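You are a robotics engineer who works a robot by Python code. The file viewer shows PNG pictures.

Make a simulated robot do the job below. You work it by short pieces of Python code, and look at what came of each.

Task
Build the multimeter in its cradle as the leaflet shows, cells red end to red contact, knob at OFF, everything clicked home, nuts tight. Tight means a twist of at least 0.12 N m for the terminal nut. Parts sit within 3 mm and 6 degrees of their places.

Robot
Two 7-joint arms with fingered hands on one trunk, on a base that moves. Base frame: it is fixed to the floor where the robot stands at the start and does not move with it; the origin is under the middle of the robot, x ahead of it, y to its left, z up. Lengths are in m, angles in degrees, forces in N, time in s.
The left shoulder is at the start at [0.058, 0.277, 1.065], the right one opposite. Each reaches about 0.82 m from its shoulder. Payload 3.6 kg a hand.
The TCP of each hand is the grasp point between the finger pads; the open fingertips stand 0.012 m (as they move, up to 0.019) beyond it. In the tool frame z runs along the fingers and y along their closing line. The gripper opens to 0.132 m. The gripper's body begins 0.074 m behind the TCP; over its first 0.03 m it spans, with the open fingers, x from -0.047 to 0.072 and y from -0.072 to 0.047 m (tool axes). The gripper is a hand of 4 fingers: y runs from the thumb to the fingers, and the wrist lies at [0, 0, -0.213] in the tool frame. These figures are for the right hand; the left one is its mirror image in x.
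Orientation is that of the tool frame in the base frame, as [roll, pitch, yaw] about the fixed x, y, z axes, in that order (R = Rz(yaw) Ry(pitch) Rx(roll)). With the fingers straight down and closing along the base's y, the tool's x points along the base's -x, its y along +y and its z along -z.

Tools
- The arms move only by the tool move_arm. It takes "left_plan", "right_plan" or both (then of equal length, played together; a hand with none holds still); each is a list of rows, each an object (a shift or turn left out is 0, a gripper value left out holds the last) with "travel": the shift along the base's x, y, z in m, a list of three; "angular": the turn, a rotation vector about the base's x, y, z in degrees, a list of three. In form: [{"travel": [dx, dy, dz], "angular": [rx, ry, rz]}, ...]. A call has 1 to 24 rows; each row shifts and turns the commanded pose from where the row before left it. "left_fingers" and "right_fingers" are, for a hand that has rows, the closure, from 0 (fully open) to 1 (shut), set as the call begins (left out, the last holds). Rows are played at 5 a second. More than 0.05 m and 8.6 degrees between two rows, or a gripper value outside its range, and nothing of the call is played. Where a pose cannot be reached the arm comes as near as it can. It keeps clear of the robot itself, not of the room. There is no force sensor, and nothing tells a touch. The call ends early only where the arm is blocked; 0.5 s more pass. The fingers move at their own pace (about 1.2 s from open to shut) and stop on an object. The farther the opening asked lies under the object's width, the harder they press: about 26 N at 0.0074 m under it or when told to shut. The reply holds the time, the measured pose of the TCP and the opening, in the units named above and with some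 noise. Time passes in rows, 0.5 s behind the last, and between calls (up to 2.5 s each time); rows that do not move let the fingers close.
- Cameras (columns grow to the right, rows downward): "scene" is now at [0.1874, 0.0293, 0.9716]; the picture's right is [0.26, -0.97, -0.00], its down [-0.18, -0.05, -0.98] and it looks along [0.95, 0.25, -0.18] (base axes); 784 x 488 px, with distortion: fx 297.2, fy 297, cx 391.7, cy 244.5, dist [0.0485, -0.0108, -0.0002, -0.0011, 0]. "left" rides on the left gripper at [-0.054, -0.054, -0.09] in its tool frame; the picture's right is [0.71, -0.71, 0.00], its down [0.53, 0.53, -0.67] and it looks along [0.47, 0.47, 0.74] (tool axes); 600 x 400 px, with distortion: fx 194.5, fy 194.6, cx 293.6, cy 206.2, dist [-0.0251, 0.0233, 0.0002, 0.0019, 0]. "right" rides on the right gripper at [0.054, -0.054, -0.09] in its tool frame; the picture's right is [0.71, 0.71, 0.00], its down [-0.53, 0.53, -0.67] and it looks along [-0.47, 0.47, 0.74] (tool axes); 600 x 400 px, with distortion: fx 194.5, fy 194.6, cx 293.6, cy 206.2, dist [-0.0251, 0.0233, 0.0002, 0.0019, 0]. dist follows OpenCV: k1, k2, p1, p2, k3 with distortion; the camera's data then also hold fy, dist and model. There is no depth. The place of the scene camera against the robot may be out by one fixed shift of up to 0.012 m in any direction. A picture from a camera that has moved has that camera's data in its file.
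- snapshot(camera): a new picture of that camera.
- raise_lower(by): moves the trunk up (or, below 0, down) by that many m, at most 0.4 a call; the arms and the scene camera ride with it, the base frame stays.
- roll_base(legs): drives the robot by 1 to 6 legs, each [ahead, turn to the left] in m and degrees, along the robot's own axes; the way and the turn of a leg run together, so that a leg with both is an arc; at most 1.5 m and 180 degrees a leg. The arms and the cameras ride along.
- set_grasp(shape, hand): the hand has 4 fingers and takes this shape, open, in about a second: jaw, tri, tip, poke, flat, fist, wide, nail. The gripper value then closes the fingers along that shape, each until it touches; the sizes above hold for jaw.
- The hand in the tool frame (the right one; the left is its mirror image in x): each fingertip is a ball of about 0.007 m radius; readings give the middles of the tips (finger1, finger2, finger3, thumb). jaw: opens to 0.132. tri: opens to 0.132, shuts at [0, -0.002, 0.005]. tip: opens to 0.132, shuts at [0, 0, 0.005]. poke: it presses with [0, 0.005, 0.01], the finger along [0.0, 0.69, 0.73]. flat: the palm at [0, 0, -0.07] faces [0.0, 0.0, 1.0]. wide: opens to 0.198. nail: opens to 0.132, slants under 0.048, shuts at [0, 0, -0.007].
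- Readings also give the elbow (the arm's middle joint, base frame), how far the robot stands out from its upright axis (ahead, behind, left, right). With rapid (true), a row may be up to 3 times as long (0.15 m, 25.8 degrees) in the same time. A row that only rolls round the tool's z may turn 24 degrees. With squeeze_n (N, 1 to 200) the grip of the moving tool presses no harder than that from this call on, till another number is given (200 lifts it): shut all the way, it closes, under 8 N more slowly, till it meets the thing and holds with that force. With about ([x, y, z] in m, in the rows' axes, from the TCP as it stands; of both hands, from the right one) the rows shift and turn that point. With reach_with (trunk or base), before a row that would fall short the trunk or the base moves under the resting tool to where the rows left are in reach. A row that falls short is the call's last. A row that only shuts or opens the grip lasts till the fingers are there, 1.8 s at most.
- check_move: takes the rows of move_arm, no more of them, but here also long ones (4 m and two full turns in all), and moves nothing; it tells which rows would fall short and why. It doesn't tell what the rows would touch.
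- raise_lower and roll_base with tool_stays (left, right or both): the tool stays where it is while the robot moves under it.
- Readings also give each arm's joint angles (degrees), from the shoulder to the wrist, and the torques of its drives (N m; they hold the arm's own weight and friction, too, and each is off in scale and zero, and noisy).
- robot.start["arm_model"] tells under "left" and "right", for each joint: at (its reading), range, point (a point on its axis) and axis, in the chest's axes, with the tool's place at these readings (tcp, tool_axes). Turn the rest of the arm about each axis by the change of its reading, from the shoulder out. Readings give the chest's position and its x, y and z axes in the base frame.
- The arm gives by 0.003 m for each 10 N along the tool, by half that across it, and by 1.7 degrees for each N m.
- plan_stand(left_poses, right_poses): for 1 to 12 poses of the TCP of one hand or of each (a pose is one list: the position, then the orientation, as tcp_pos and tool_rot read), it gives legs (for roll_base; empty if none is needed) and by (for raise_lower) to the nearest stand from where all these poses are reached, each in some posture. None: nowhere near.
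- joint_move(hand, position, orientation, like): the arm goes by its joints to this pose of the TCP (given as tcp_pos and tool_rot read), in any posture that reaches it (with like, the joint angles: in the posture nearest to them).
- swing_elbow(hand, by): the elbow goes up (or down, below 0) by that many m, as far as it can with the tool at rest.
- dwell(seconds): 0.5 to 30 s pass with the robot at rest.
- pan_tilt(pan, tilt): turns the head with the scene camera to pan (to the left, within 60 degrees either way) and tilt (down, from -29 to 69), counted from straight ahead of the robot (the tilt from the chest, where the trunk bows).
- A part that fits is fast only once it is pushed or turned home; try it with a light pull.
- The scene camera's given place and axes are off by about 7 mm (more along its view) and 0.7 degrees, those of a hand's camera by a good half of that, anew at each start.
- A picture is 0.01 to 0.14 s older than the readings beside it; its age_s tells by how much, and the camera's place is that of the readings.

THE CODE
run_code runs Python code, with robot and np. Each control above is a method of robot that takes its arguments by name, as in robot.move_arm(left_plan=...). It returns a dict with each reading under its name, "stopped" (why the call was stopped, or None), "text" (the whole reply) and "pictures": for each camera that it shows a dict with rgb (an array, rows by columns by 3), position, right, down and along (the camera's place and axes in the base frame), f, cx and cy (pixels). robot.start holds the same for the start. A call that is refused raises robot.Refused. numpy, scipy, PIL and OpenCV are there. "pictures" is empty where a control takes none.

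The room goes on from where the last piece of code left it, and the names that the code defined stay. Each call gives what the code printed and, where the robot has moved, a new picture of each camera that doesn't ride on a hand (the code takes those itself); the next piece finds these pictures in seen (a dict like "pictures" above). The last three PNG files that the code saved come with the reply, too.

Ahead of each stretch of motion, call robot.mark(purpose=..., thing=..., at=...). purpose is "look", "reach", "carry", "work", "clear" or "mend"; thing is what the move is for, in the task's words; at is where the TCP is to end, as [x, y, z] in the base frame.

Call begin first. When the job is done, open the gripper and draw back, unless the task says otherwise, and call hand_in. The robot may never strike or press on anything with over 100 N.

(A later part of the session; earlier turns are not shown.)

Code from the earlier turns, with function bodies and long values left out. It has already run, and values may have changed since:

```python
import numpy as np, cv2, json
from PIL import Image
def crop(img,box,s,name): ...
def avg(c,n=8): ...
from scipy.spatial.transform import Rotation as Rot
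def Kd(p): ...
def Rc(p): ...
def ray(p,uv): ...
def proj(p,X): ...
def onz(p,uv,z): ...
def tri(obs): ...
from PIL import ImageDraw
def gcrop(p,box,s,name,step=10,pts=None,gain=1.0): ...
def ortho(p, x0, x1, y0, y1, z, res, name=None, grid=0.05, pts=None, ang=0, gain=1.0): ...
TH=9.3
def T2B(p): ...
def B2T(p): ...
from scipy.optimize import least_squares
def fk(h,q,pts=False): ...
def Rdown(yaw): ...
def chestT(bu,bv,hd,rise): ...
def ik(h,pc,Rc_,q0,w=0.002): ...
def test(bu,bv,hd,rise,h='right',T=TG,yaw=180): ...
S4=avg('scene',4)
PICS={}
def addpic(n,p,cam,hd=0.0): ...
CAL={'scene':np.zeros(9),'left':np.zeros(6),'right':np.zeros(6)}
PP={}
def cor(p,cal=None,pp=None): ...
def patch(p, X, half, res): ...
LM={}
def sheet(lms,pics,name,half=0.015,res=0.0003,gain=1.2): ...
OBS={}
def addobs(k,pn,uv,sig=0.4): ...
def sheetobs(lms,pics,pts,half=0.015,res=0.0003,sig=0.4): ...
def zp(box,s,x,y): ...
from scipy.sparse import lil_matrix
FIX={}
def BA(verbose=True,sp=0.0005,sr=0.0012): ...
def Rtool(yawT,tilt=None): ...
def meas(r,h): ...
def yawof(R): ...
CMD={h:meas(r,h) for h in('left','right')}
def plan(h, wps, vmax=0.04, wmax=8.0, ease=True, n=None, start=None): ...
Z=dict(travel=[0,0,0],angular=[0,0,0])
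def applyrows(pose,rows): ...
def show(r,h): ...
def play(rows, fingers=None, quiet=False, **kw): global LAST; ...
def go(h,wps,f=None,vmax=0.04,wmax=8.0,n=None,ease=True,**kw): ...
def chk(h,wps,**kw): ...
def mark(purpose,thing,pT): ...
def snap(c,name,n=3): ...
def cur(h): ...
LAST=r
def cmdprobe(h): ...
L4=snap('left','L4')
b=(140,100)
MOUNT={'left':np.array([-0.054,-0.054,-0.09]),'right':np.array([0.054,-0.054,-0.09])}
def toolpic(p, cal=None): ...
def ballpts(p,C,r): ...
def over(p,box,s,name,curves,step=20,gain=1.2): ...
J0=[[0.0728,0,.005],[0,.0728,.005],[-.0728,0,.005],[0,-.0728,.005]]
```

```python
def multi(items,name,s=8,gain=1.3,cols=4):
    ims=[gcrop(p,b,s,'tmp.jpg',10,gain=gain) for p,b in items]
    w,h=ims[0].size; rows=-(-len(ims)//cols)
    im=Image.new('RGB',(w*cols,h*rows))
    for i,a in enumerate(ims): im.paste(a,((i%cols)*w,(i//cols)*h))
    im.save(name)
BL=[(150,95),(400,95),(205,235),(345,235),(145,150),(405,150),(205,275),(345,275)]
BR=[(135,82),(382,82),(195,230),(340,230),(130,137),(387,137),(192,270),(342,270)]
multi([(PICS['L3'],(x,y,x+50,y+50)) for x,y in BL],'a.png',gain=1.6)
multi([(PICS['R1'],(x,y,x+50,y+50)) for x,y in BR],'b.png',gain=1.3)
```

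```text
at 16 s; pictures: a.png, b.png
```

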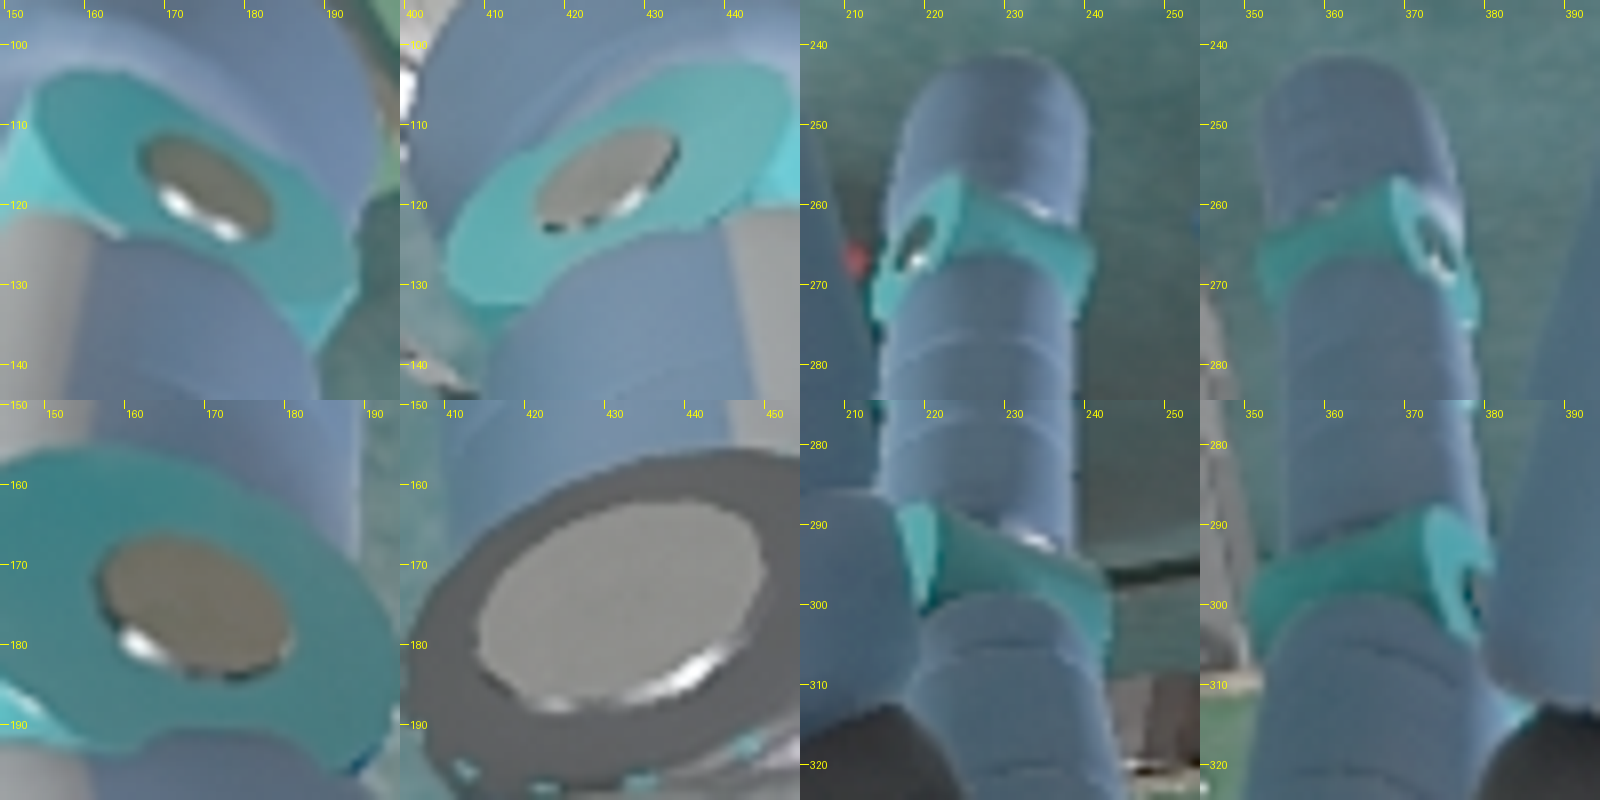

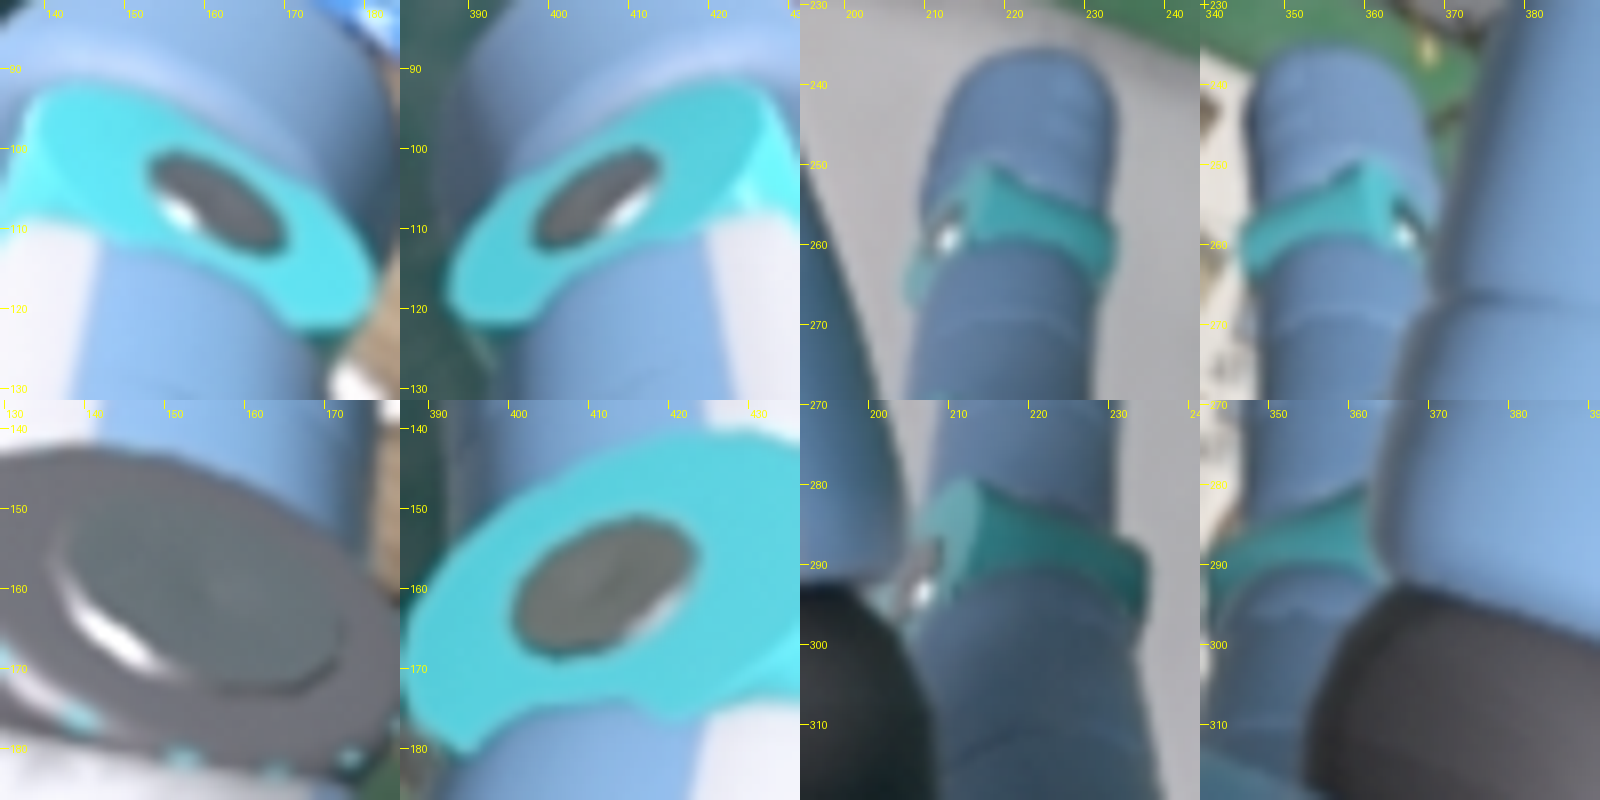

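```python
def toolpic(p,cal=None):
    h=p['cam']; sx=1 if h=='right' else -1; s,c=np.sin(np.radians(42))/2**.5,np.cos(np.radians(42))
    al=np.array([-sx*s,s,c]); rt=np.array([1,sx,0])/2**.5; dn=np.cross(al,rt)
    q=dict(p); q.update(position=MOUNT[h].copy(),right=rt,down=dn,along=al,name='tool'); return cor(q,cal,np.zeros(6))
FO={'left':dict(dip=[(175.1,117.9),(425.4,116.9),(219.1,265.0),(374.1,265.25)],pip=[(168.75,175.5),(378.75,298.5)],top=[241.4,241.75]),
    'right':dict(dip=[(406.1,106.6),(161.6,106.9),(365.4,257.75),(212.6,258)],pip=[(412,159.9),(206.25,291.6)],top=[235.25,235.4])}
FP=np.array([0.07,0.01,-0.015,0.06,0.011,-0.04])
def fres(cl,cr,fp):
    out=[]
    for h,c,pn in(('left',cl,'L3'),('right',cr,'R1')):
        tp=toolpic(PICS[pn],c); m=np.array([1 if h=='right' else -1,1,1]); r_,w,z=fp[:3]
        out.append((proj(tp,m*np.array([[r_,-w,z],[w,-r_,z],[w,r_,z],[-r_,-w,z]]))-FO[h]['dip']).ravel()/0.35)
        r_,w,z=fp[3:]
        out.append((proj(tp,m*np.array([[r_,-w,z],[-r_,-w,z]]))-FO[h]['pip']).ravel()/0.7)
        out.append((np.array([ballpts(tp,m*np.array(a),0.007)[:,1].min() for a in([0,.0728,.005],[-.0728,0,.005])])-FO[h]['top'])/1.5)
    return np.concatenate(out)
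s=least_squares(lambda x:np.r_[fres(x[:6],x[6:12],x[12:]),x[:12]/np.tile([.005]*3+[.003]*3,2)],np.r_[np.zeros(12),FP])
print(np.degrees(s.x[:3]),s.x[3:6]*1000,np.degrees(s.x[6:9]),s.x[9:12]*1000,s.x[12:],s.fun.round(1)); FP=s.x[12:]
# linear prior from the fingers for the bundle
Jf=s.jac[:-12]; rf=s.fun[:-12]; Q=np.eye(len(rf))-Jf[:,12:]@np.linalg.pinv(Jf[:,12:]); FPRI=(Q@Jf[:,:12],Q@rf,s.x[:12].copy())
def BA(verbose=True,sp=0.0006,sr=0.0012):
    ks=[k for k in OBS if len(OBS[k])>=2 or k in FIX]; pn=sorted({n for k in ks for n in OBS[k]})
    off={'scene':0,'left':9,'right':15}; o1=21; o2=o1+6*len(pn)
    x0=np.r_[CAL['scene'],CAL['left'],CAL['right'],np.concatenate([PP.get(n,np.zeros(6)) for n in pn]),np.concatenate([LM[k] for k in ks])]
    by={n:[(i,OBS[k][n]) for i,k in enumerate(ks) if n in OBS[k]] for n in pn}
    sc=np.r_[[.008]*3,[.004,.004,.006],[.005]*3,[.005]*3,[.003]*3,[.005]*3,[.003]*3]
    spp=np.concatenate([[sr]*3+[PICS[n].get('sp',sp)]*3 for n in pn])
    fx=[(i,FIX[k]) for i,k in enumerate(ks) if k in FIX]
    ds=[(ks.index(a),ks.index(b),d,sg) for a,b,d,sg in DIST if a in ks and b in ks]
    zs=[(ks.index(a),ks.index(b),d,sg) for a,b,d,sg in DZ if a in ks and b in ks]
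    def f(x,det=False):
        X=x[o2:].reshape(-1,3); out=[];D={}
        for j,n in enumerate(pn):
            c=PICS[n]['cam']; p=cor(n,x[off[c]:off[c]+(9 if c=='scene' else 6)],x[o1+6*j:o1+6*j+6])
            idx=[i for i,_ in by[n]]; e=proj(p,X[idx])-np.array([o[0] for _,o in by[n]])
            D[n]=(idx,e); e=e/np.array([o[1] for _,o in by[n]])[:,None]
            m=np.linalg.norm(e,axis=1,keepdims=True)+1e-9; e=e*np.where(m>2,np.sqrt(np.maximum(4*m-4,0))/m,1)
            out.append(e.ravel())
        if det: return D
        return np.concatenate(out+[x[:21]/sc,x[o1:o2]/spp]+[(X[i]-a)/s for i,(a,s) in fx]+[[(np.linalg.norm(X[i]-X[j])-d)/sg for i,j,d,sg in ds],[(X[i,2]-X[j,2]-d)/sg for i,j,d,sg in zs],FPRI[0]@(x[9:21]-FPRI[2])+FPRI[1]])
    m=len(f(x0)); Sp=lil_matrix((m,len(x0)),dtype=int); r_=0
    for j,n in enumerate(pn):
        c=PICS[n]['cam']
        for i,_ in by[n]:
            Sp[r_:r_+2,off[c]:off[c]+(9 if c=='scene' else 6)]=1; Sp[r_:r_+2,o1+6*j:o1+6*j+6]=1; Sp[r_:r_+2,o2+3*i:o2+3*i+3]=1; r_+=2
    for i in range(o2): Sp[r_+i,i]=1
    r_+=o2
    for i,_ in fx:
        for a in range(3): Sp[r_,o2+3*i+a]=1; r_+=1
    for i,j,_,_ in ds+zs: Sp[r_,o2+3*i:o2+3*i+3]=1; Sp[r_,o2+3*j:o2+3*j+3]=1; r_+=1
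    Sp[r_:,9:21]=1
    from scipy.optimize._numdiff import approx_derivative,group_columns
    Sp=Sp.tocsc(); g=group_columns(Sp); x=x0.copy()
    for it in range(12):
        J=approx_derivative(f,x,method='2-point',abs_step=1e-6,sparsity=(Sp,g)); H=(J.T@J).toarray()+1e-2*np.eye(len(x))
        dx=-np.linalg.solve(H,J.T@f(x)); x=x+dx
        if np.abs(dx).max()<2e-5: break
    cov=np.sqrt(np.diag(np.linalg.inv(H)))
    CAL['scene']=x[:9];CAL['left']=x[9:15];CAL['right']=x[15:21]
    for j,n in enumerate(pn): PP[n]=x[o1+6*j:o1+6*j+6]
    for i,k in enumerate(ks): LM[k]=x[o2+3*i:o2+3*i+3]
    D=f(x,True)
    if verbose:
        for c in CAL: print(c,'rot deg',np.degrees(CAL[c][:3]).round(2),'mm',(CAL[c][3:]*1000).round(1),'+-',np.degrees(cov[off[c]:off[c]+3]).round(2),(cov[off[c]+3:off[c]+6]*1000).round(1))
        for n in pn:
            idx,e=D[n]; mm=np.linalg.norm(e,axis=1)
            if verbose is True or (isinstance(verbose,list) and n in verbose) or mm.max()>2: print(n,len(idx),'rms %.2f'%np.sqrt((mm**2).mean()),'worst',ks[idx[mm.argmax()]],mm.max().round(1),'pp',np.degrees(PP[n][:3]).round(2),(PP[n][3:]*1000).round(1))
DIST=[('kA','kB',.055,.0005),('kC','kD',.055,.0005),('kA','kC',.1,.0005),('kB','kD',.1,.0005)]
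DZ=[(a,b,0,.0002) for a,b in[('kA','kB'),('kA','kC'),('kA','kD'),('k1','k2'),('k1','k3'),('k1','k4'),('cNL','cNR'),('cNL','cFL'),('cNL','cFR'),('bNL','bNR'),('bNL','bFL'),('pC','pNL'),('pC','pNR'),('pC','pFL'),('pC','pFR'),('covR','covY'),('covR','covB'),('covR','covK'),('p+1','p+2'),('p+1','p-1'),('p+1','p-2')]]
BA()
for k in LM: print(k,B2T(LM[k]))
for n in('L4',): print(PICS[n]['position'],CMD['left'][0]+CMD['left'][1]@MOUNT['left'],meas(LAST,'left')[0]+meas(LAST,'left')[1]@MOUNT['left'])
```

```text
[-0.3555  0.1349  0.0669] [-2.4651 -4.5968  1.292 ] [-0.2975  0.0935  0.1157] [ 3.5244  0.1566 -0.2503] [ 0.0714  0.0068 -0.0119  0.0611  0.0069 -0.0389] [ 0.1 -0.9 -0.6  0.5  1.2  0.6 -0.1 -0.5 -0.5 -0.1  0.8  1.6 -0.1 -0.4  0.6 -0.7  0.4  0.4 -0.7  0.9 -1.   0.7 -0.6 -0.1  1.3 -1.1 -0.1 -0.  -1.2  0.5  0.2
 -0.8 -1.5  0.4 -1.   0.3  0.4  1.2  0.1 -0.1]
scene rot deg [ 0.01 -0.02 -0.58] mm [-2.9 -2.7 -7.  -1.2  4.5  1.7] +- [0.09 0.07 0.07] [0.8 1.2 1. ]
left rot deg [-0.31 -0.02 -0.04] mm [-2.1 -4.   3.4] +- [0.1  0.07 0.06] [0.2 0.6 1. ]
right rot deg [-0.33  0.1   0.11] mm [3.4 0.5 1.9] +- [0.09 0.09 0.07] [0.2 0.6 1. ]
L0 5 rms 0.77 worst k3 1.5 pp [ 0.02 -0.01 -0.01] [-0.  -0.3  0.4]
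L1 4 rms 0.40 worst kA 0.5 pp [0.01 0.   0.01] [-0.  -0.1  0.2]
L3 4 rms 0.67 worst k4 0.9 pp [-0.01 -0.01  0.02] [ 0.1 -0.1  0.1]
L4 12 rms 0.35 worst kA 0.7 pp [ 0.03 -0.01  0.02] [ 0.1 -0.3 -0.5]
R0 8 rms 0.32 worst pC 0.5 pp [ 0.03 -0.05 -0.  ] [0.5 0.2 0.2]
R1 4 rms 0.17 worst cNL 0.2 pp [ 0.02 -0.01 -0.01] [0.  0.1 0. ]
R3 8 rms 0.30 worst cFL 0.6 pp [-0.05 -0.    0.02] [ 0.2 -0.3 -0.4]
S0 10 rms 0.22 worst pC 0.4 pp [-0.    0.01 -0.  ] [-0.3  0.1  0.6]
S1 18 rms 0.27 worst k4 0.8 pp [-0.03  0.01 -0.  ] [-0.7 -0.5 -0.2]
S2 20 rms 0.52 worst k4 1.5 pp [-0.03  0.03  0.02] [-0.6 -0.5  0.2]
S3 15 rms 0.49 worst p+1 0.8 pp [ 0.05 -0.   -0.06] [ 0.6  1.2 -0.4]
S4 16 rms 0.17 worst pC 0.4 pp [ 0.02 -0.02  0.05] [ 0.2  0.6 -0.2]
cNL [0.422  0.2314 0.8101]
cNR [0.4238 0.0695 0.8101]
cFL [0.6516 0.2344 0.8101]
cFR [0.6539 0.0727 0.8101]
bNL [0.4164 0.0185 0.8081]
bNR [ 0.4211 -0.3308  0.8081]
bFL [0.8111 0.0243 0.8081]
pC [ 0.4998 -0.1828  0.8098]
pNL [ 0.4678 -0.1329  0.8099]
pNR [ 0.4677 -0.2324  0.8098]
pFL [ 0.5228 -0.133   0.8098]
pFR [ 0.5227 -0.2324  0.8098]
covR [ 0.8613 -0.0182  0.8284]
covY [ 0.8613 -0.0732  0.8284]
covB [ 0.9621 -0.0723  0.8284]
covK [ 0.9612 -0.0171  0.8284]
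kA [0.4895 0.6332 0.8633]
kB [0.4903 0.5783 0.8633]
kC [0.5892 0.6357 0.8633]
kD [0.5903 0.5806 0.8633]
k1 [0.4731 0.6468 0.8165]
k2 [0.6035 0.6499 0.8165]
k3 [0.6078 0.4604 0.8165]
k4 [0.4785 0.4575 0.8166]
k4b [0.4784 0.4572 0.8034]
p+1 [0.56   0.5124 0.8053]
p+2 [0.5785 0.4846 0.8053]
p-1 [0.5789 0.5134 0.8053]
p-2 [0.5596 0.485  0.8053]
[0.4924 0.6956 0.987 ] [0.4935 0.6958 0.9861] [0.4923 0.6954 0.9859]
at 16 s; pictures: none, as the robot has not moved
```

```python
go('left',[([0.5412,0.5537,0.834],Rtool(271.4))],vmax=0.025)
L5=snap('left','L5')
tp=toolpic(L5)
gcrop(L5,(0,0,600,400),2.5,'a.png',50,gain=1.2)
ortho(cor('L5'),0.45,0.65,0.42,0.68,0.8165,0.0002,'b.png',0.01,ang=TH,gain=1.3)
print(LAST['left_fingertips'])
```

```text
t17.3 left T[0.541  0.5553 0.8342] yaw -88.5 err mm [-0.2  1.6  0.2] deg [-0.   0.1  0.1] open 0.1316 stop None
   q [62.5, 38.6, -76.3, 54.8, -97.7, 68.8, 4.5] tq [15.6, 5.39, 3.42, 1.74, -0.21, 0.11, 0.01]
[[-0.0966, 0.0006, -0.0105], [-0.0001, 0.0724, 0.005], [0.0945, 0.0003, -0.0077], [0.0002, -0.0729, 0.0056]]
at 17 s; pictures: scene, a.png, b.png
```

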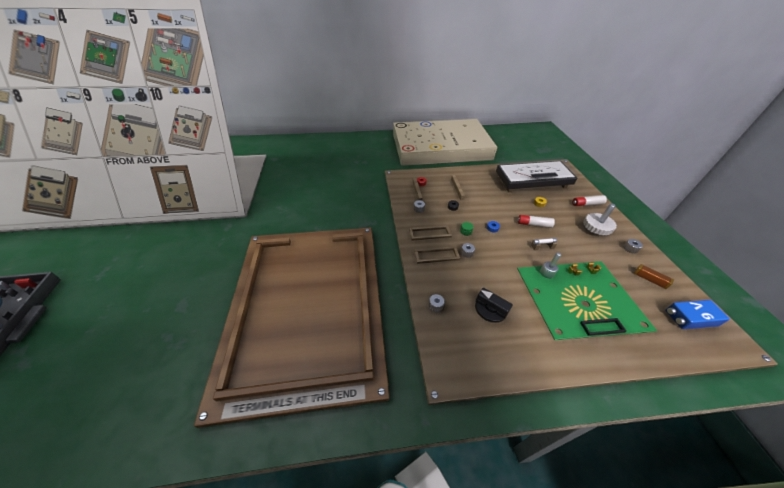

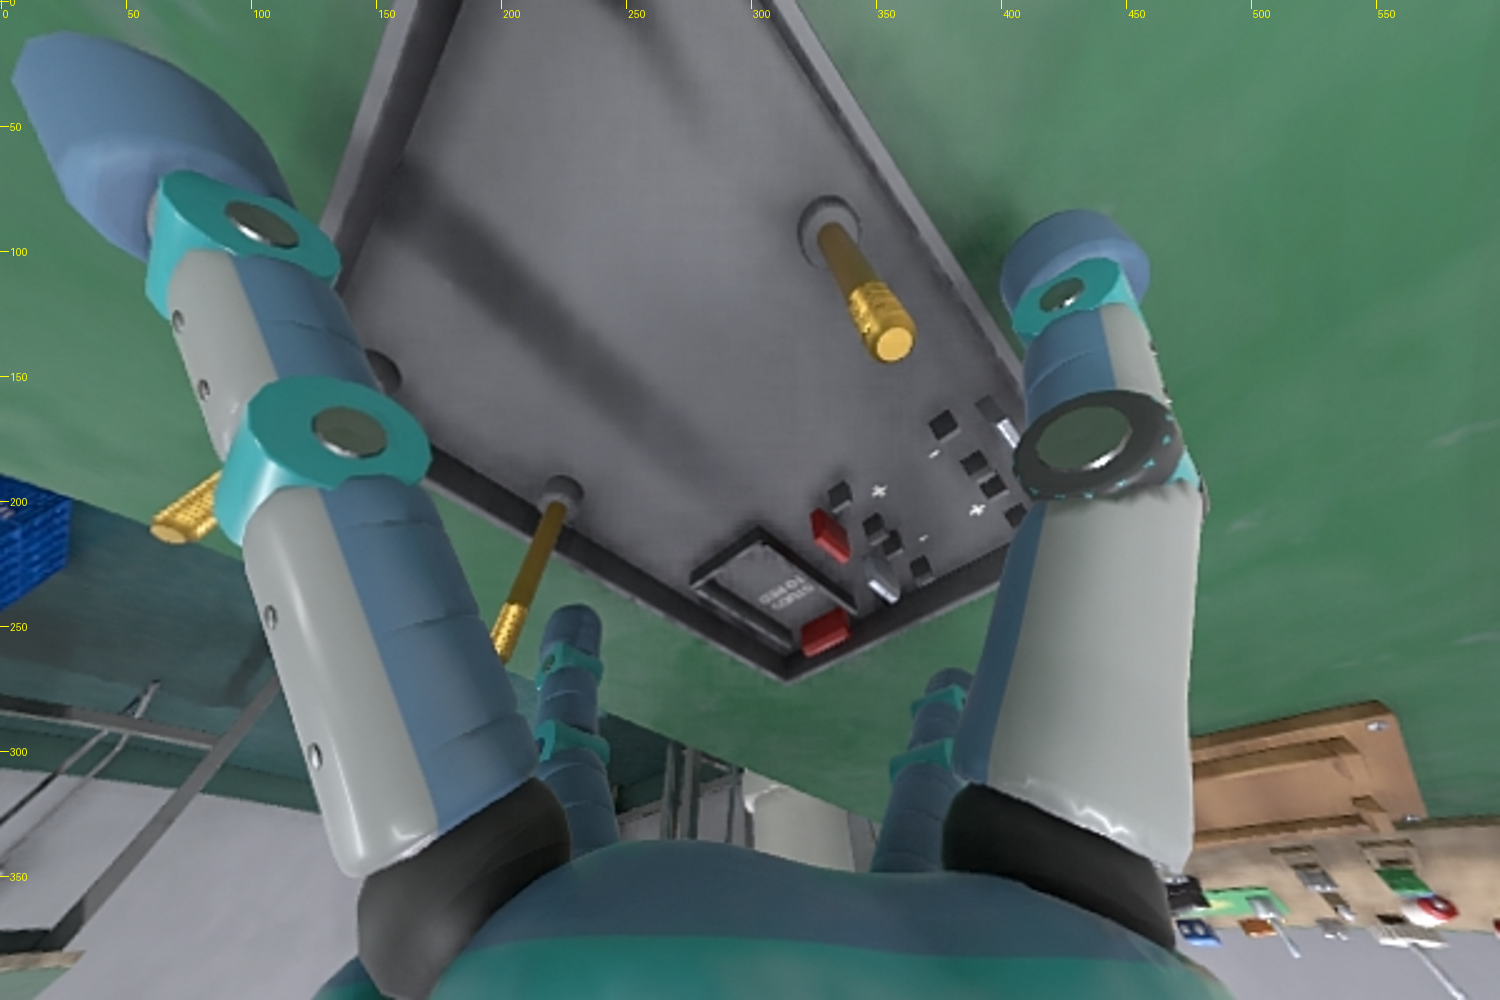

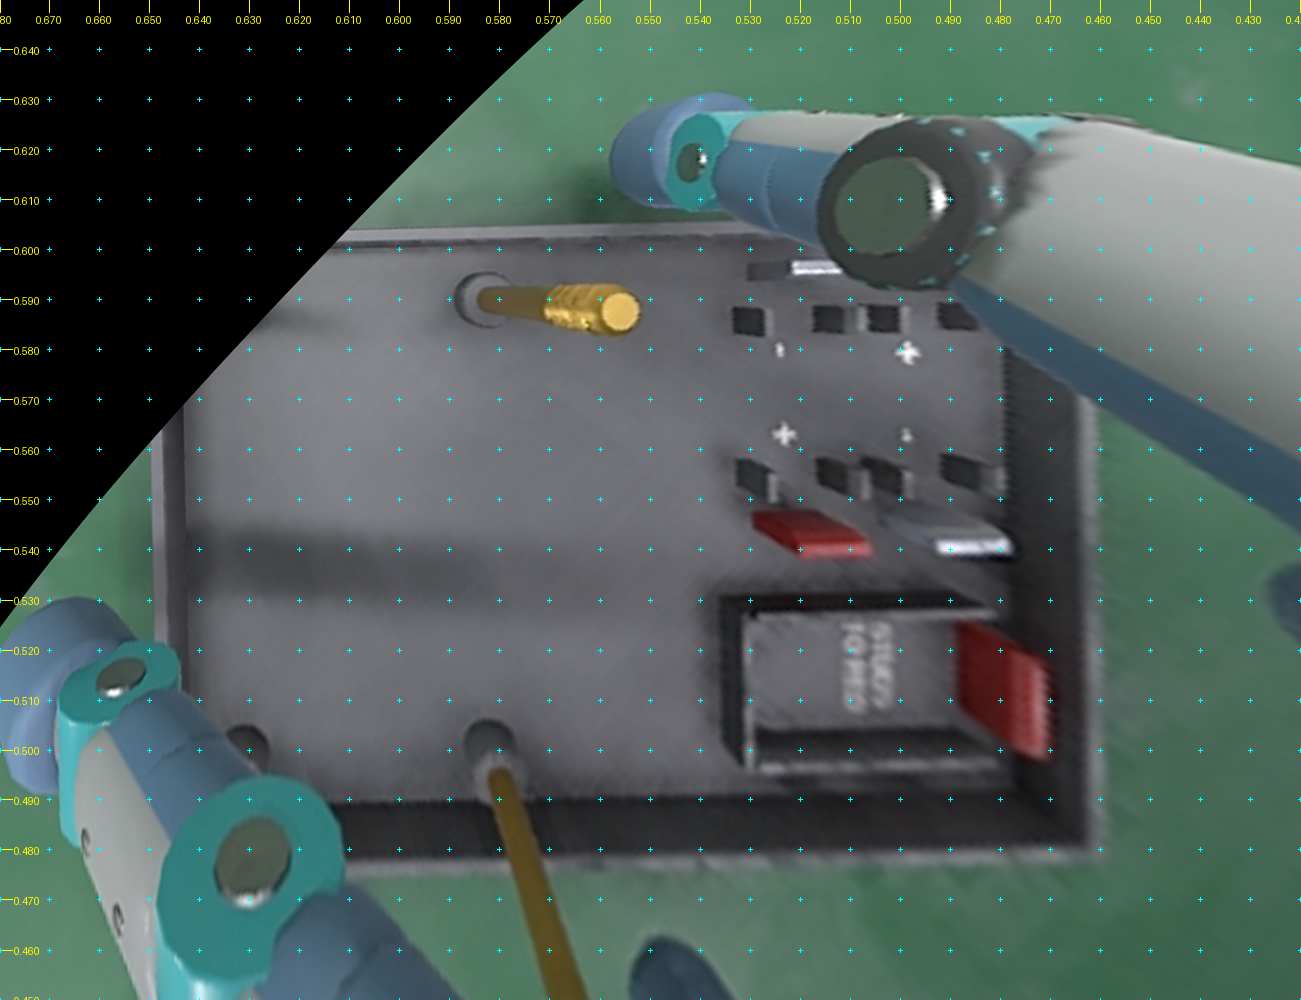

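```python
b=(0,0)
for k,q,sg in [('kD',(894,343),.4),('k4',(786,684),.5),('p+1',(879,491),.3),('p+2',(977,510),.3),('p-1',(934,454),.3),('p-2',(924,538),.4),('cFL',(1377,726),.5),('cFR',(1412,819),.7),('kA',(170,534),1.0)]: addobs(k,'L5',zp(b,2.5,*q),sg)
BA(['L4','L5'])
for k in ['kA','kB','kD','k1','k3','k4','k4b','p+1','cFL']: print(k,B2T(LM[k]))
zr=LM['k4'][2]; print(zr)
go('left',[([0.5406,0.5537,0.8185],None)],vmax=0.006,ease=False)
L6=snap('left','L6')
gcrop(L6,(0,0,600,400),2.5,'a.png',50,gain=1.2); print(LAST['left_fingertips'])
```

```text
scene rot deg [ 0.01 -0.03 -0.57] mm [-2.9 -2.8 -7.1 -1.3  4.6  1.4] +- [0.09 0.07 0.06] [0.8 1.2 1. ]
left rot deg [-0.34  0.01 -0.05] mm [-2.1 -4.1  3.3] +- [0.09 0.07 0.06] [0.2 0.6 1. ]
right rot deg [-0.33  0.11  0.11] mm [3.4 0.5 1.8] +- [0.09 0.08 0.07] [0.2 0.6 1. ]
L4 12 rms 0.41 worst kA 1.0 pp [ 0.07  0.   -0.01] [-0.  -0.2 -0.7]
L5 9 rms 0.40 worst kA 0.7 pp [-0.06 -0.02  0.05] [ 0.2 -0.2  0.3]
kA [0.4893 0.6334 0.8633]
kB [0.4903 0.5785 0.8633]
kD [0.5903 0.5807 0.8633]
k1 [0.4729 0.6471 0.8161]
k3 [0.6077 0.4606 0.816 ]
k4 [0.4783 0.4581 0.8161]
k4b [0.4781 0.4572 0.8032]
p+1 [0.56   0.5126 0.8049]
cFL [0.6515 0.2345 0.8097]
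0.8160744453916569
t18.3 left T[0.5399 0.5539 0.8183] yaw -88.6 err mm [-0.7  0.2 -0.2] deg [-0.   0.1  0. ] open 0.1316 stop None
   q [61.4, 36.9, -76.5, 52.1, -98.0, 67.3, 3.2] tq [15.07, 4.74, 3.49, 1.53, -0.21, 0.08, -0.02]
[[-0.0966, 0.0006, -0.0105], [-0.0001, 0.0724, 0.005], [0.0945, 0.0003, -0.0077], [0.0002, -0.0729, 0.0056]]
at 18 s; pictures: scene, a.png
```

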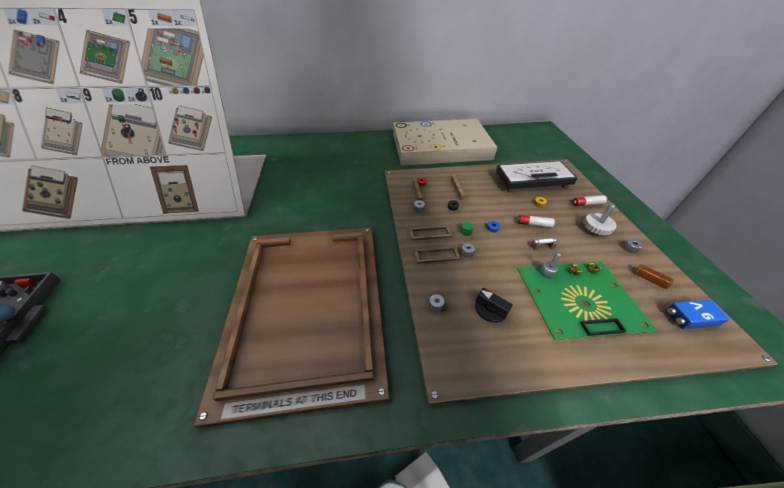

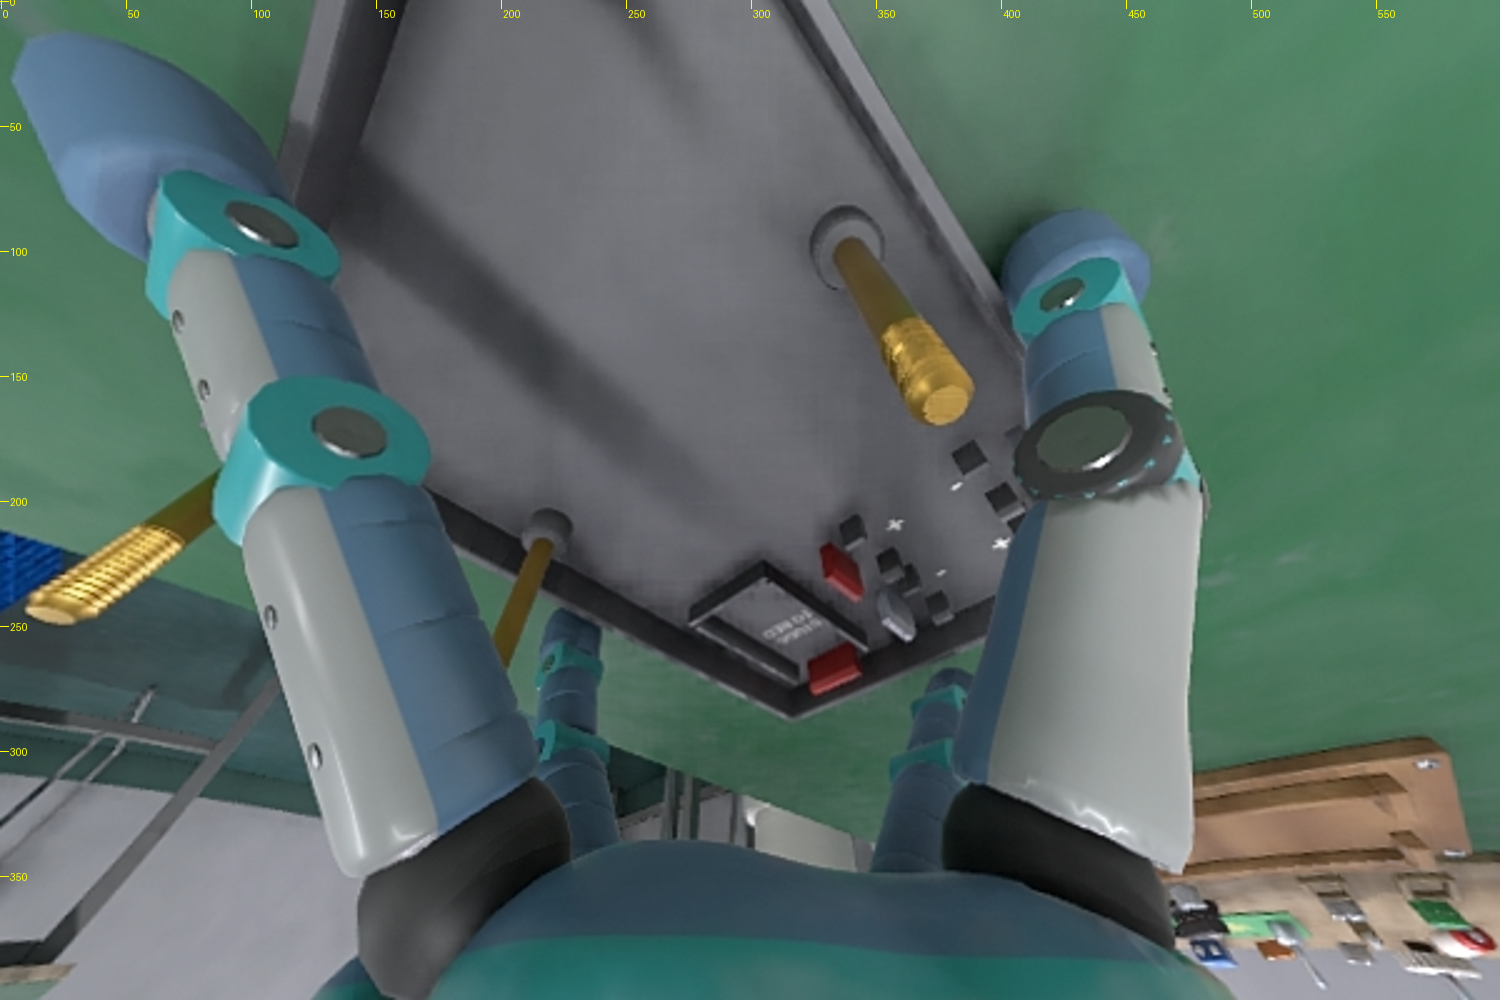

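```python
r=play({'left':[Z]},{'left':0.11}); print(r['left_fingertips'])
mark('carry','back case',[0.538,0.152,0.826])
go('left',[([0.5406,0.5537,0.845],None)],vmax=0.01)
L7=snap('left','L7')
gcrop(L7,(0,0,600,400),2.5,'a.png',50,gain=1.2); print(LAST['left_fingertips'])
```

```text
t19.4 left T[0.5399 0.5541 0.8187] yaw -88.5 err mm [-0.7  0.4  0.2] deg [ 0.  -0.   0.1] open 0.126 stop None
   q [61.4, 37.0, -76.5, 52.2, -98.0, 67.3, 3.2] tq [15.25, 5.26, 3.56, 1.68, -0.08, 0.02, -0.12]
[[-0.0898, -0.0002, -0.0038], [0.0004, 0.0682, 0.0053], [0.0892, -0.0002, -0.0038], [-0.0003, -0.0677, 0.0058]]
t20.9 left T[0.5399 0.5538 0.8436] yaw -88.5 err mm [-0.7  0.1 -1.4] deg [ 0.  -0.   0.1] open 0.1256 stop None
   q [63.1, 40.2, -76.1, 57.5, -97.6, 69.7, 5.7] tq [17.15, 6.1, 4.49, 1.08, -0.09, 0.17, -0.08]
[[-0.0755, -0.0004, 0.0036], [0.0004, 0.0682, 0.0053], [0.0853, -0.0008, -0.0002], [-0.0003, -0.0677, 0.0058]]
at 21 s; pictures: scene, a.png
```

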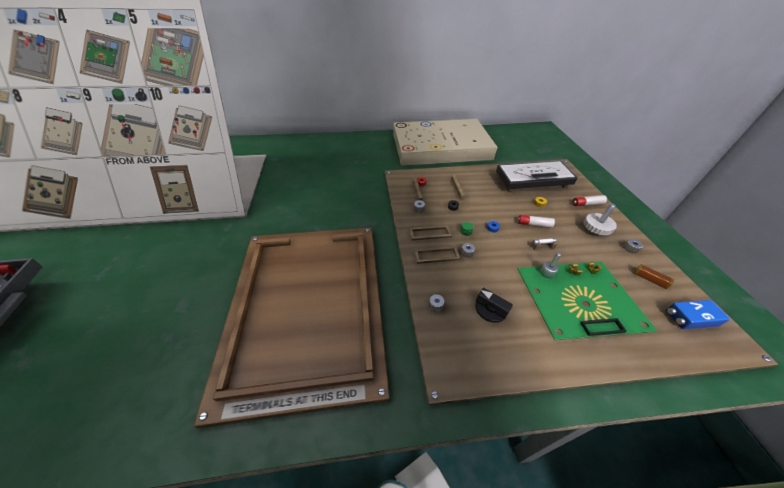

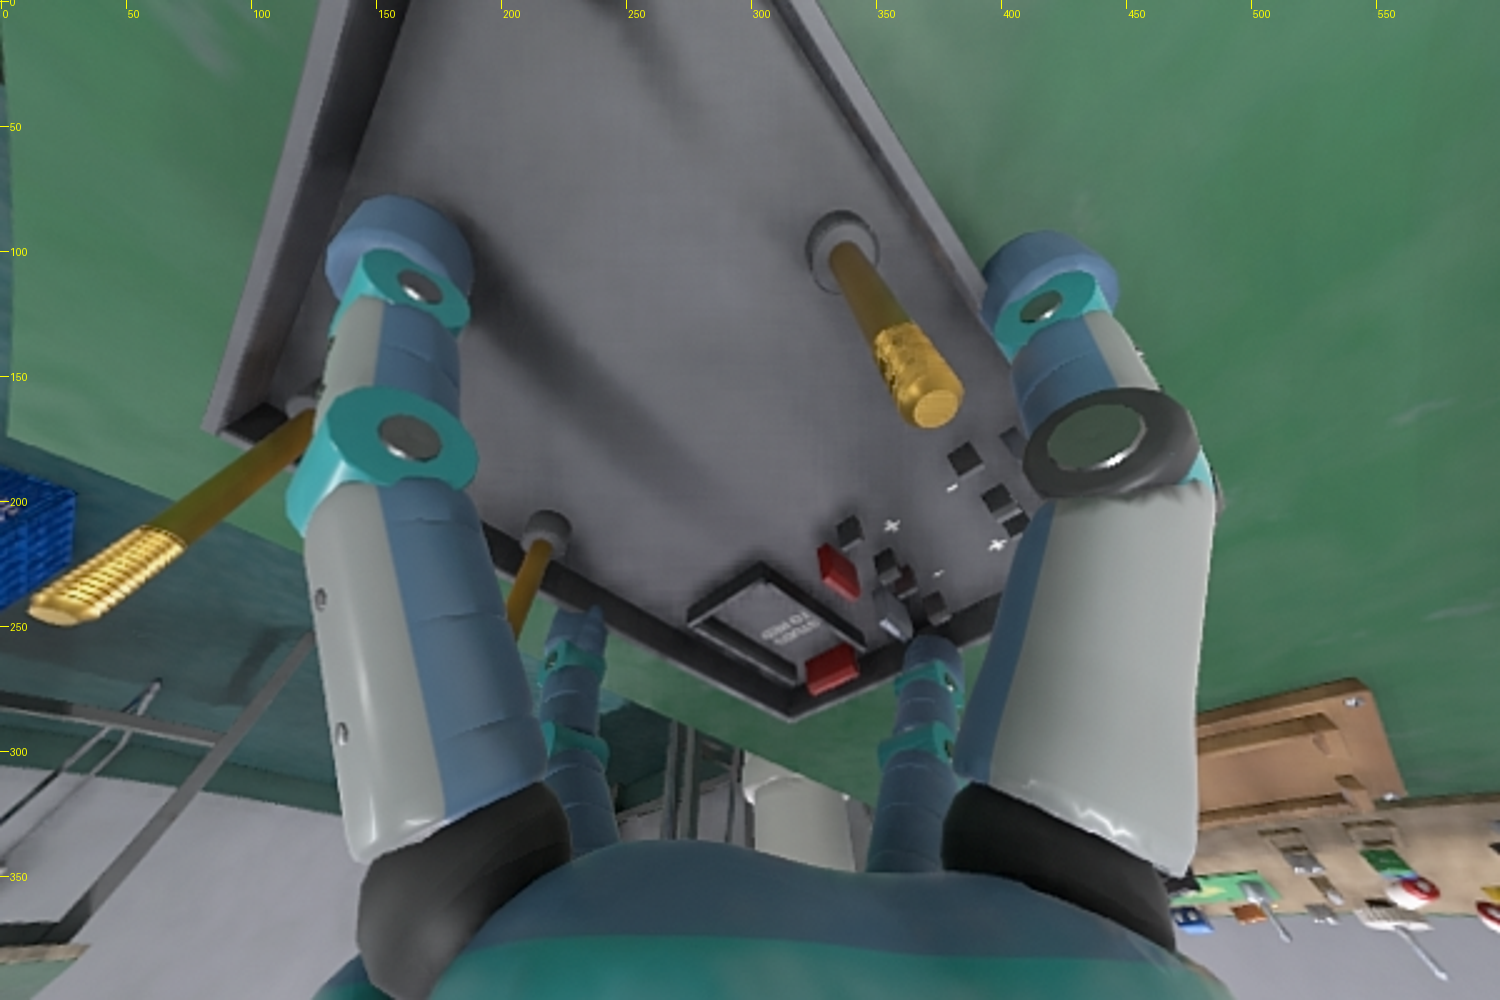

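```python
cc=B2T(np.mean([LM[k] for k in('cNL','cNR','cFL','cFR')],0)); print(cc)
go('left',[([0.54,0.45,0.865],15),([0.538,0.25,0.865],64.4),([cc[0],cc[1],0.842],10)])
L8=snap('left','L8'); S5=snap('scene','S5')
gcrop(L8,(0,0,600,400),2.5,'a.png',50,gain=1.2); print(LAST['left_fingertips'])
gcrop(S5,(160,130,430,450),4,'b.png',20,gain=1.3)
```

```text
[0.5376 0.1521 0.8098]
t24.6 left T[0.538  0.1539 0.8439] yaw 0.6 err mm [0.4 1.8 1.9] deg [ 0.1  0.2 -0.2] open 0.124 stop None
   q [64.8, 2.9, -77.4, 70.9, -116.9, 81.6, 145.3] tq [13.11, 0.04, 4.61, 3.64, -0.18, 0.09, -0.08]
[[-0.0755, -0.0004, 0.0036], [-0.0007, 0.0686, 0.006], [0.0853, -0.0008, -0.0002], [-0.0003, -0.0677, 0.0058]]
at 25 s; pictures: scene, a.png, b.png
```

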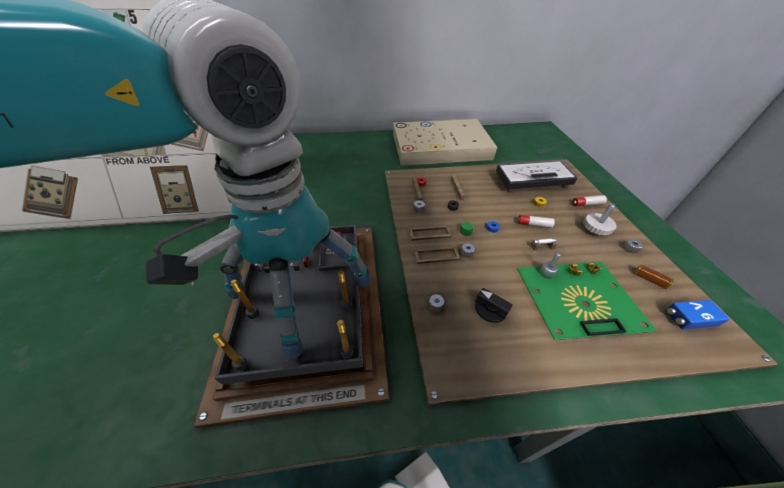

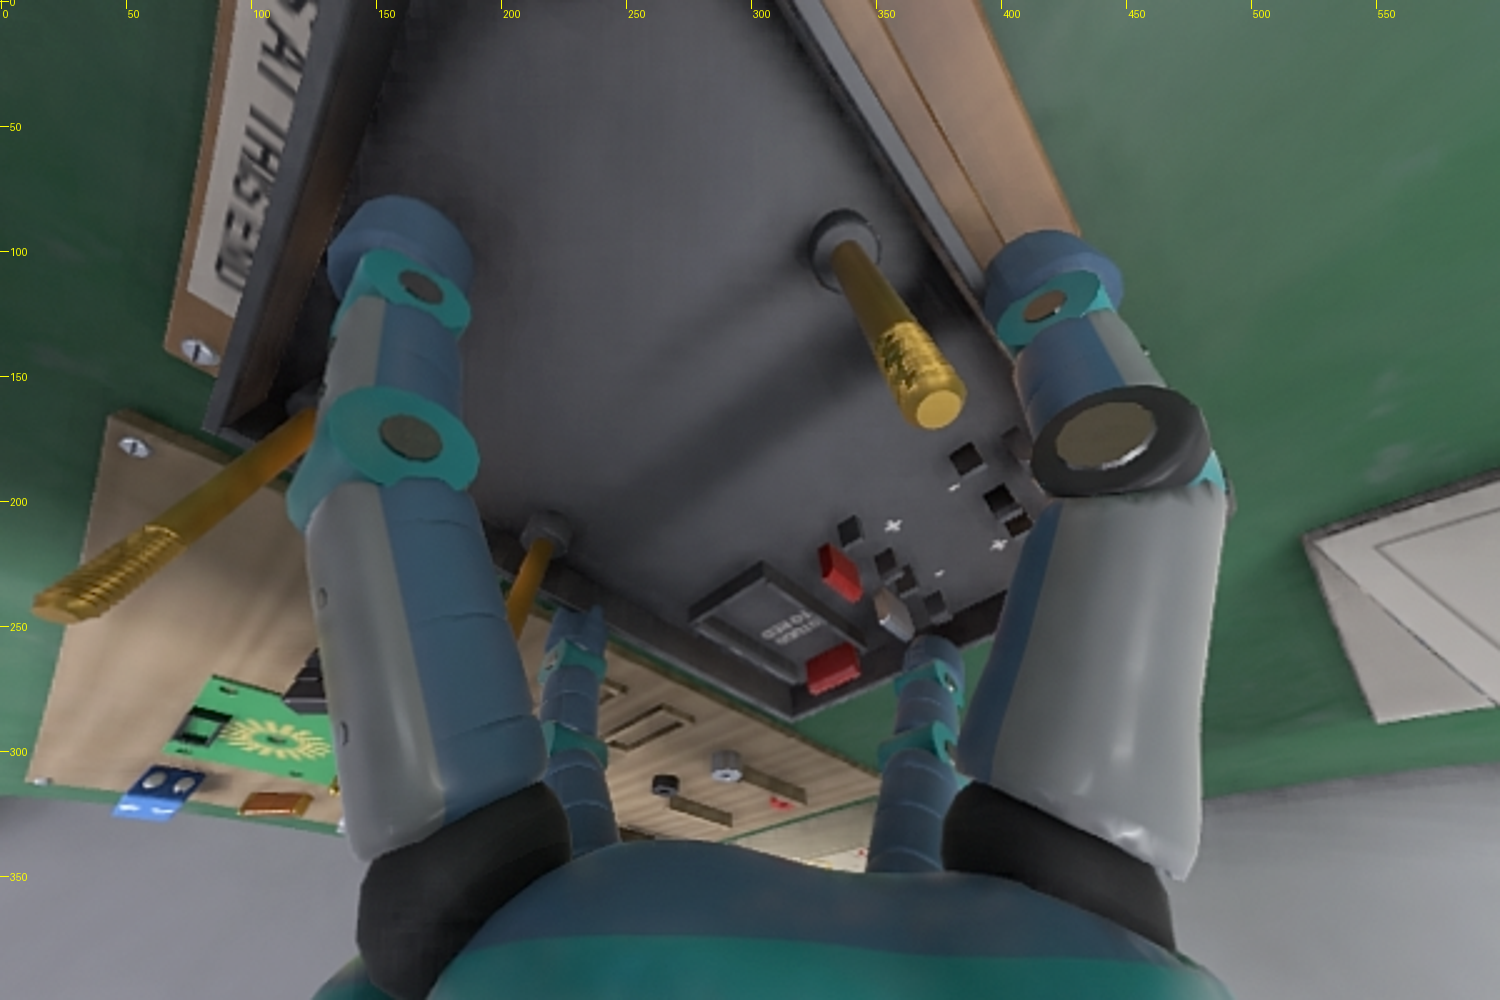

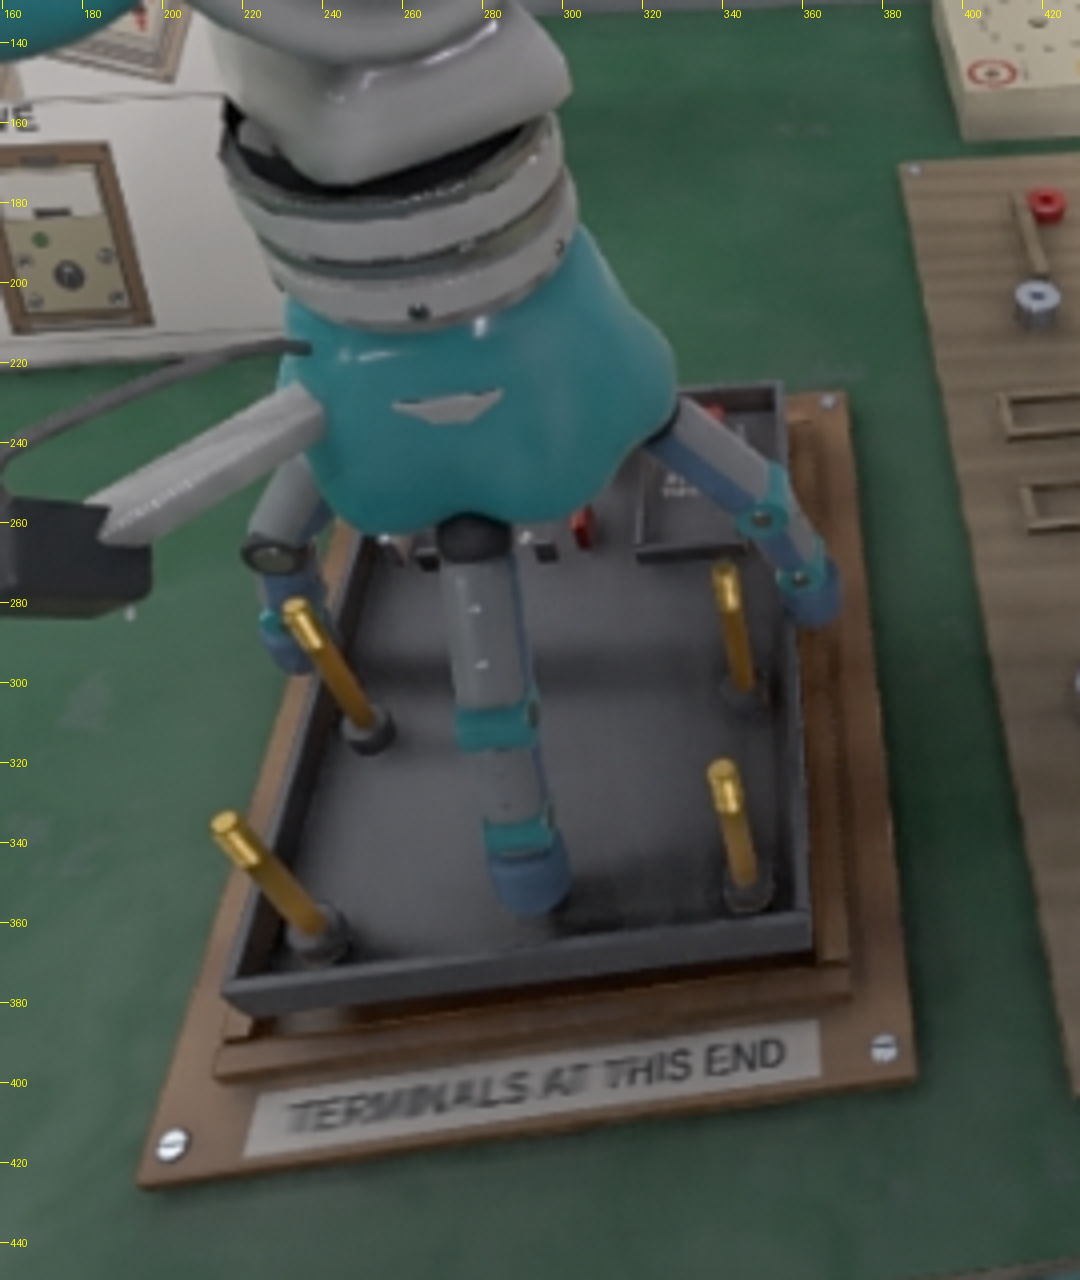

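```python
b=(0,0)
for k,q,sg in [('cNR',(198,352),.5),('bNL',(134,447),.5),('bNR',(41,781),.6),('pC',(279,739),.5),('pNL',(228,690),.5),('pNR',(185,751),.5),('pFR',(296,774),.5)]: addobs(k,'L8',zp(b,2.5,*q),sg)
for k in OBS:
    if 'S4' in OBS[k] and k!='cFL': OBS[k]['S5']=OBS[k]['S4']
print(zp((160,130),4,172,1144),OBS['cNL']['S4'],zp((160,130),4,829,401),OBS['cFR']['S4'], S5['position'],S4['position'])
BA(['L8','S5','S4'])
def fitpose(obs,x0,prior=None,verbose=True):
    # obs: (pic, model point, uv, sigma); x=(u,v,z,yaw,rollabout u,pitch about v) in table frame
    def W(x,M): return T2B(Rot.from_euler('xyz',[x[4],x[5],x[3]],degrees=True).apply(M)+x[:3])
    x0=np.array(x0,float); pr=np.array(prior if prior is not None else [1,1,1,100,100,100],float)
    f=lambda x:np.concatenate([(proj(p,W(x,np.array(M,float)))-uv)/sg for p,M,uv,sg in obs]+[(x-x0)/pr])
    s=least_squares(f,x0,x_scale=[.001]*3+[1]*3); sd=np.sqrt(np.diag(np.linalg.inv(s.jac.T@s.jac)))
    if verbose: print('pose',s.x[:3],s.x[3:].round(2),'+-',(sd[:3]*1000).round(1),sd[3:].round(2),'res',s.fun[:-6].round(1))
    return s.x
KM=dict(A=(-.081,-.05,.0605),B=(-.026,-.05,.0605),C=(-.081,.05,.0605),D=(-.026,.05,.0605),k1=(-.095,-.065,.0133),k2=(-.095,.065,.0133),k3=(.095,.065,.0133),k4=(.095,-.065,.0133))
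o=[(cor('S5'),KM[k],zp((160,130),4,*q),.5) for k,q in dict(A=(721,768),B=(724,568),C=(225,822),D=(294,605),k1=(809,915),k2=(222,993),k4=(783,382)).items()]
o+=[(cor('L8'),KM[k],zp((0,0),2.5,*q),.8) for k,q in dict(D=(938,408),A=(58,608),k1=(203,430),k4=(792,720)).items()]
x=fitpose(o,[.538,.152,.828,0.8,0,0])
cc=B2T(np.mean([LM[k] for k in('cNL','cNR','cFL','cFR')],0)); print(cc,[B2T(LM[k]) for k in('cNL','cNR','cFL','cFR')])
ortho(cor('S4'),0.41,0.68,0.04,0.25,cc[2]+0.0052,0.00025,'b.png',0.01,ang=TH,gain=1.3)
```

```text
(202.5, 415.5) (array([202.4, 415.7]), 0.4) (366.75, 229.75) (array([366.566 , 229.6854]), 0.4) [0.3149 0.1167 1.1105] [0.3146 0.1166 1.1103]
scene rot deg [ 0.   -0.   -0.52] mm [-3.1 -2.9 -7.5 -1.4  5.   0.2] +- [0.09 0.07 0.06] [0.7 1.2 1. ]
left rot deg [-0.29  0.05 -0.09] mm [-2.2 -3.7  4.1] +- [0.07 0.06 0.06] [0.1 0.5 0.7]
right rot deg [-0.26  0.16  0.18] mm [3.3 0.8 2.6] +- [0.08 0.07 0.06] [0.2 0.5 0.7]
L8 7 rms 0.47 worst pC 0.9 pp [-0.02 -0.03  0.1 ] [ 0.5 -0.1  0.5]
S4 16 rms 0.16 worst pC 0.4 pp [ 0.01 -0.    0.05] [ 0.2  0.5 -0.2]
S5 15 rms 0.16 worst pC 0.4 pp [ 0.02 -0.01  0.01] [-0.   0.3 -0.3]
pose [0.5374 0.1516 0.8265] [ 0.37 -0.23  0.39] +- [0.2 0.2 0.3] [0.13 0.2  0.16] res [-0.9 -0.4 -1.1 -0.  -1.3 -0.7 -0.1  0.4 -0.8  1.4 -1.4 -1.8  1.  -1.1 -2.6 -1.3  0.3  2.3  1.6 -0.4 -0.7 -0.1]
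[0.5372 0.1524 0.8091] [array([0.4215, 0.2319, 0.8091]), array([0.4232, 0.07  , 0.8091]), array([0.651 , 0.2346, 0.8091]), array([0.6532, 0.073 , 0.8091])]
at 25 s; pictures: b.png
```

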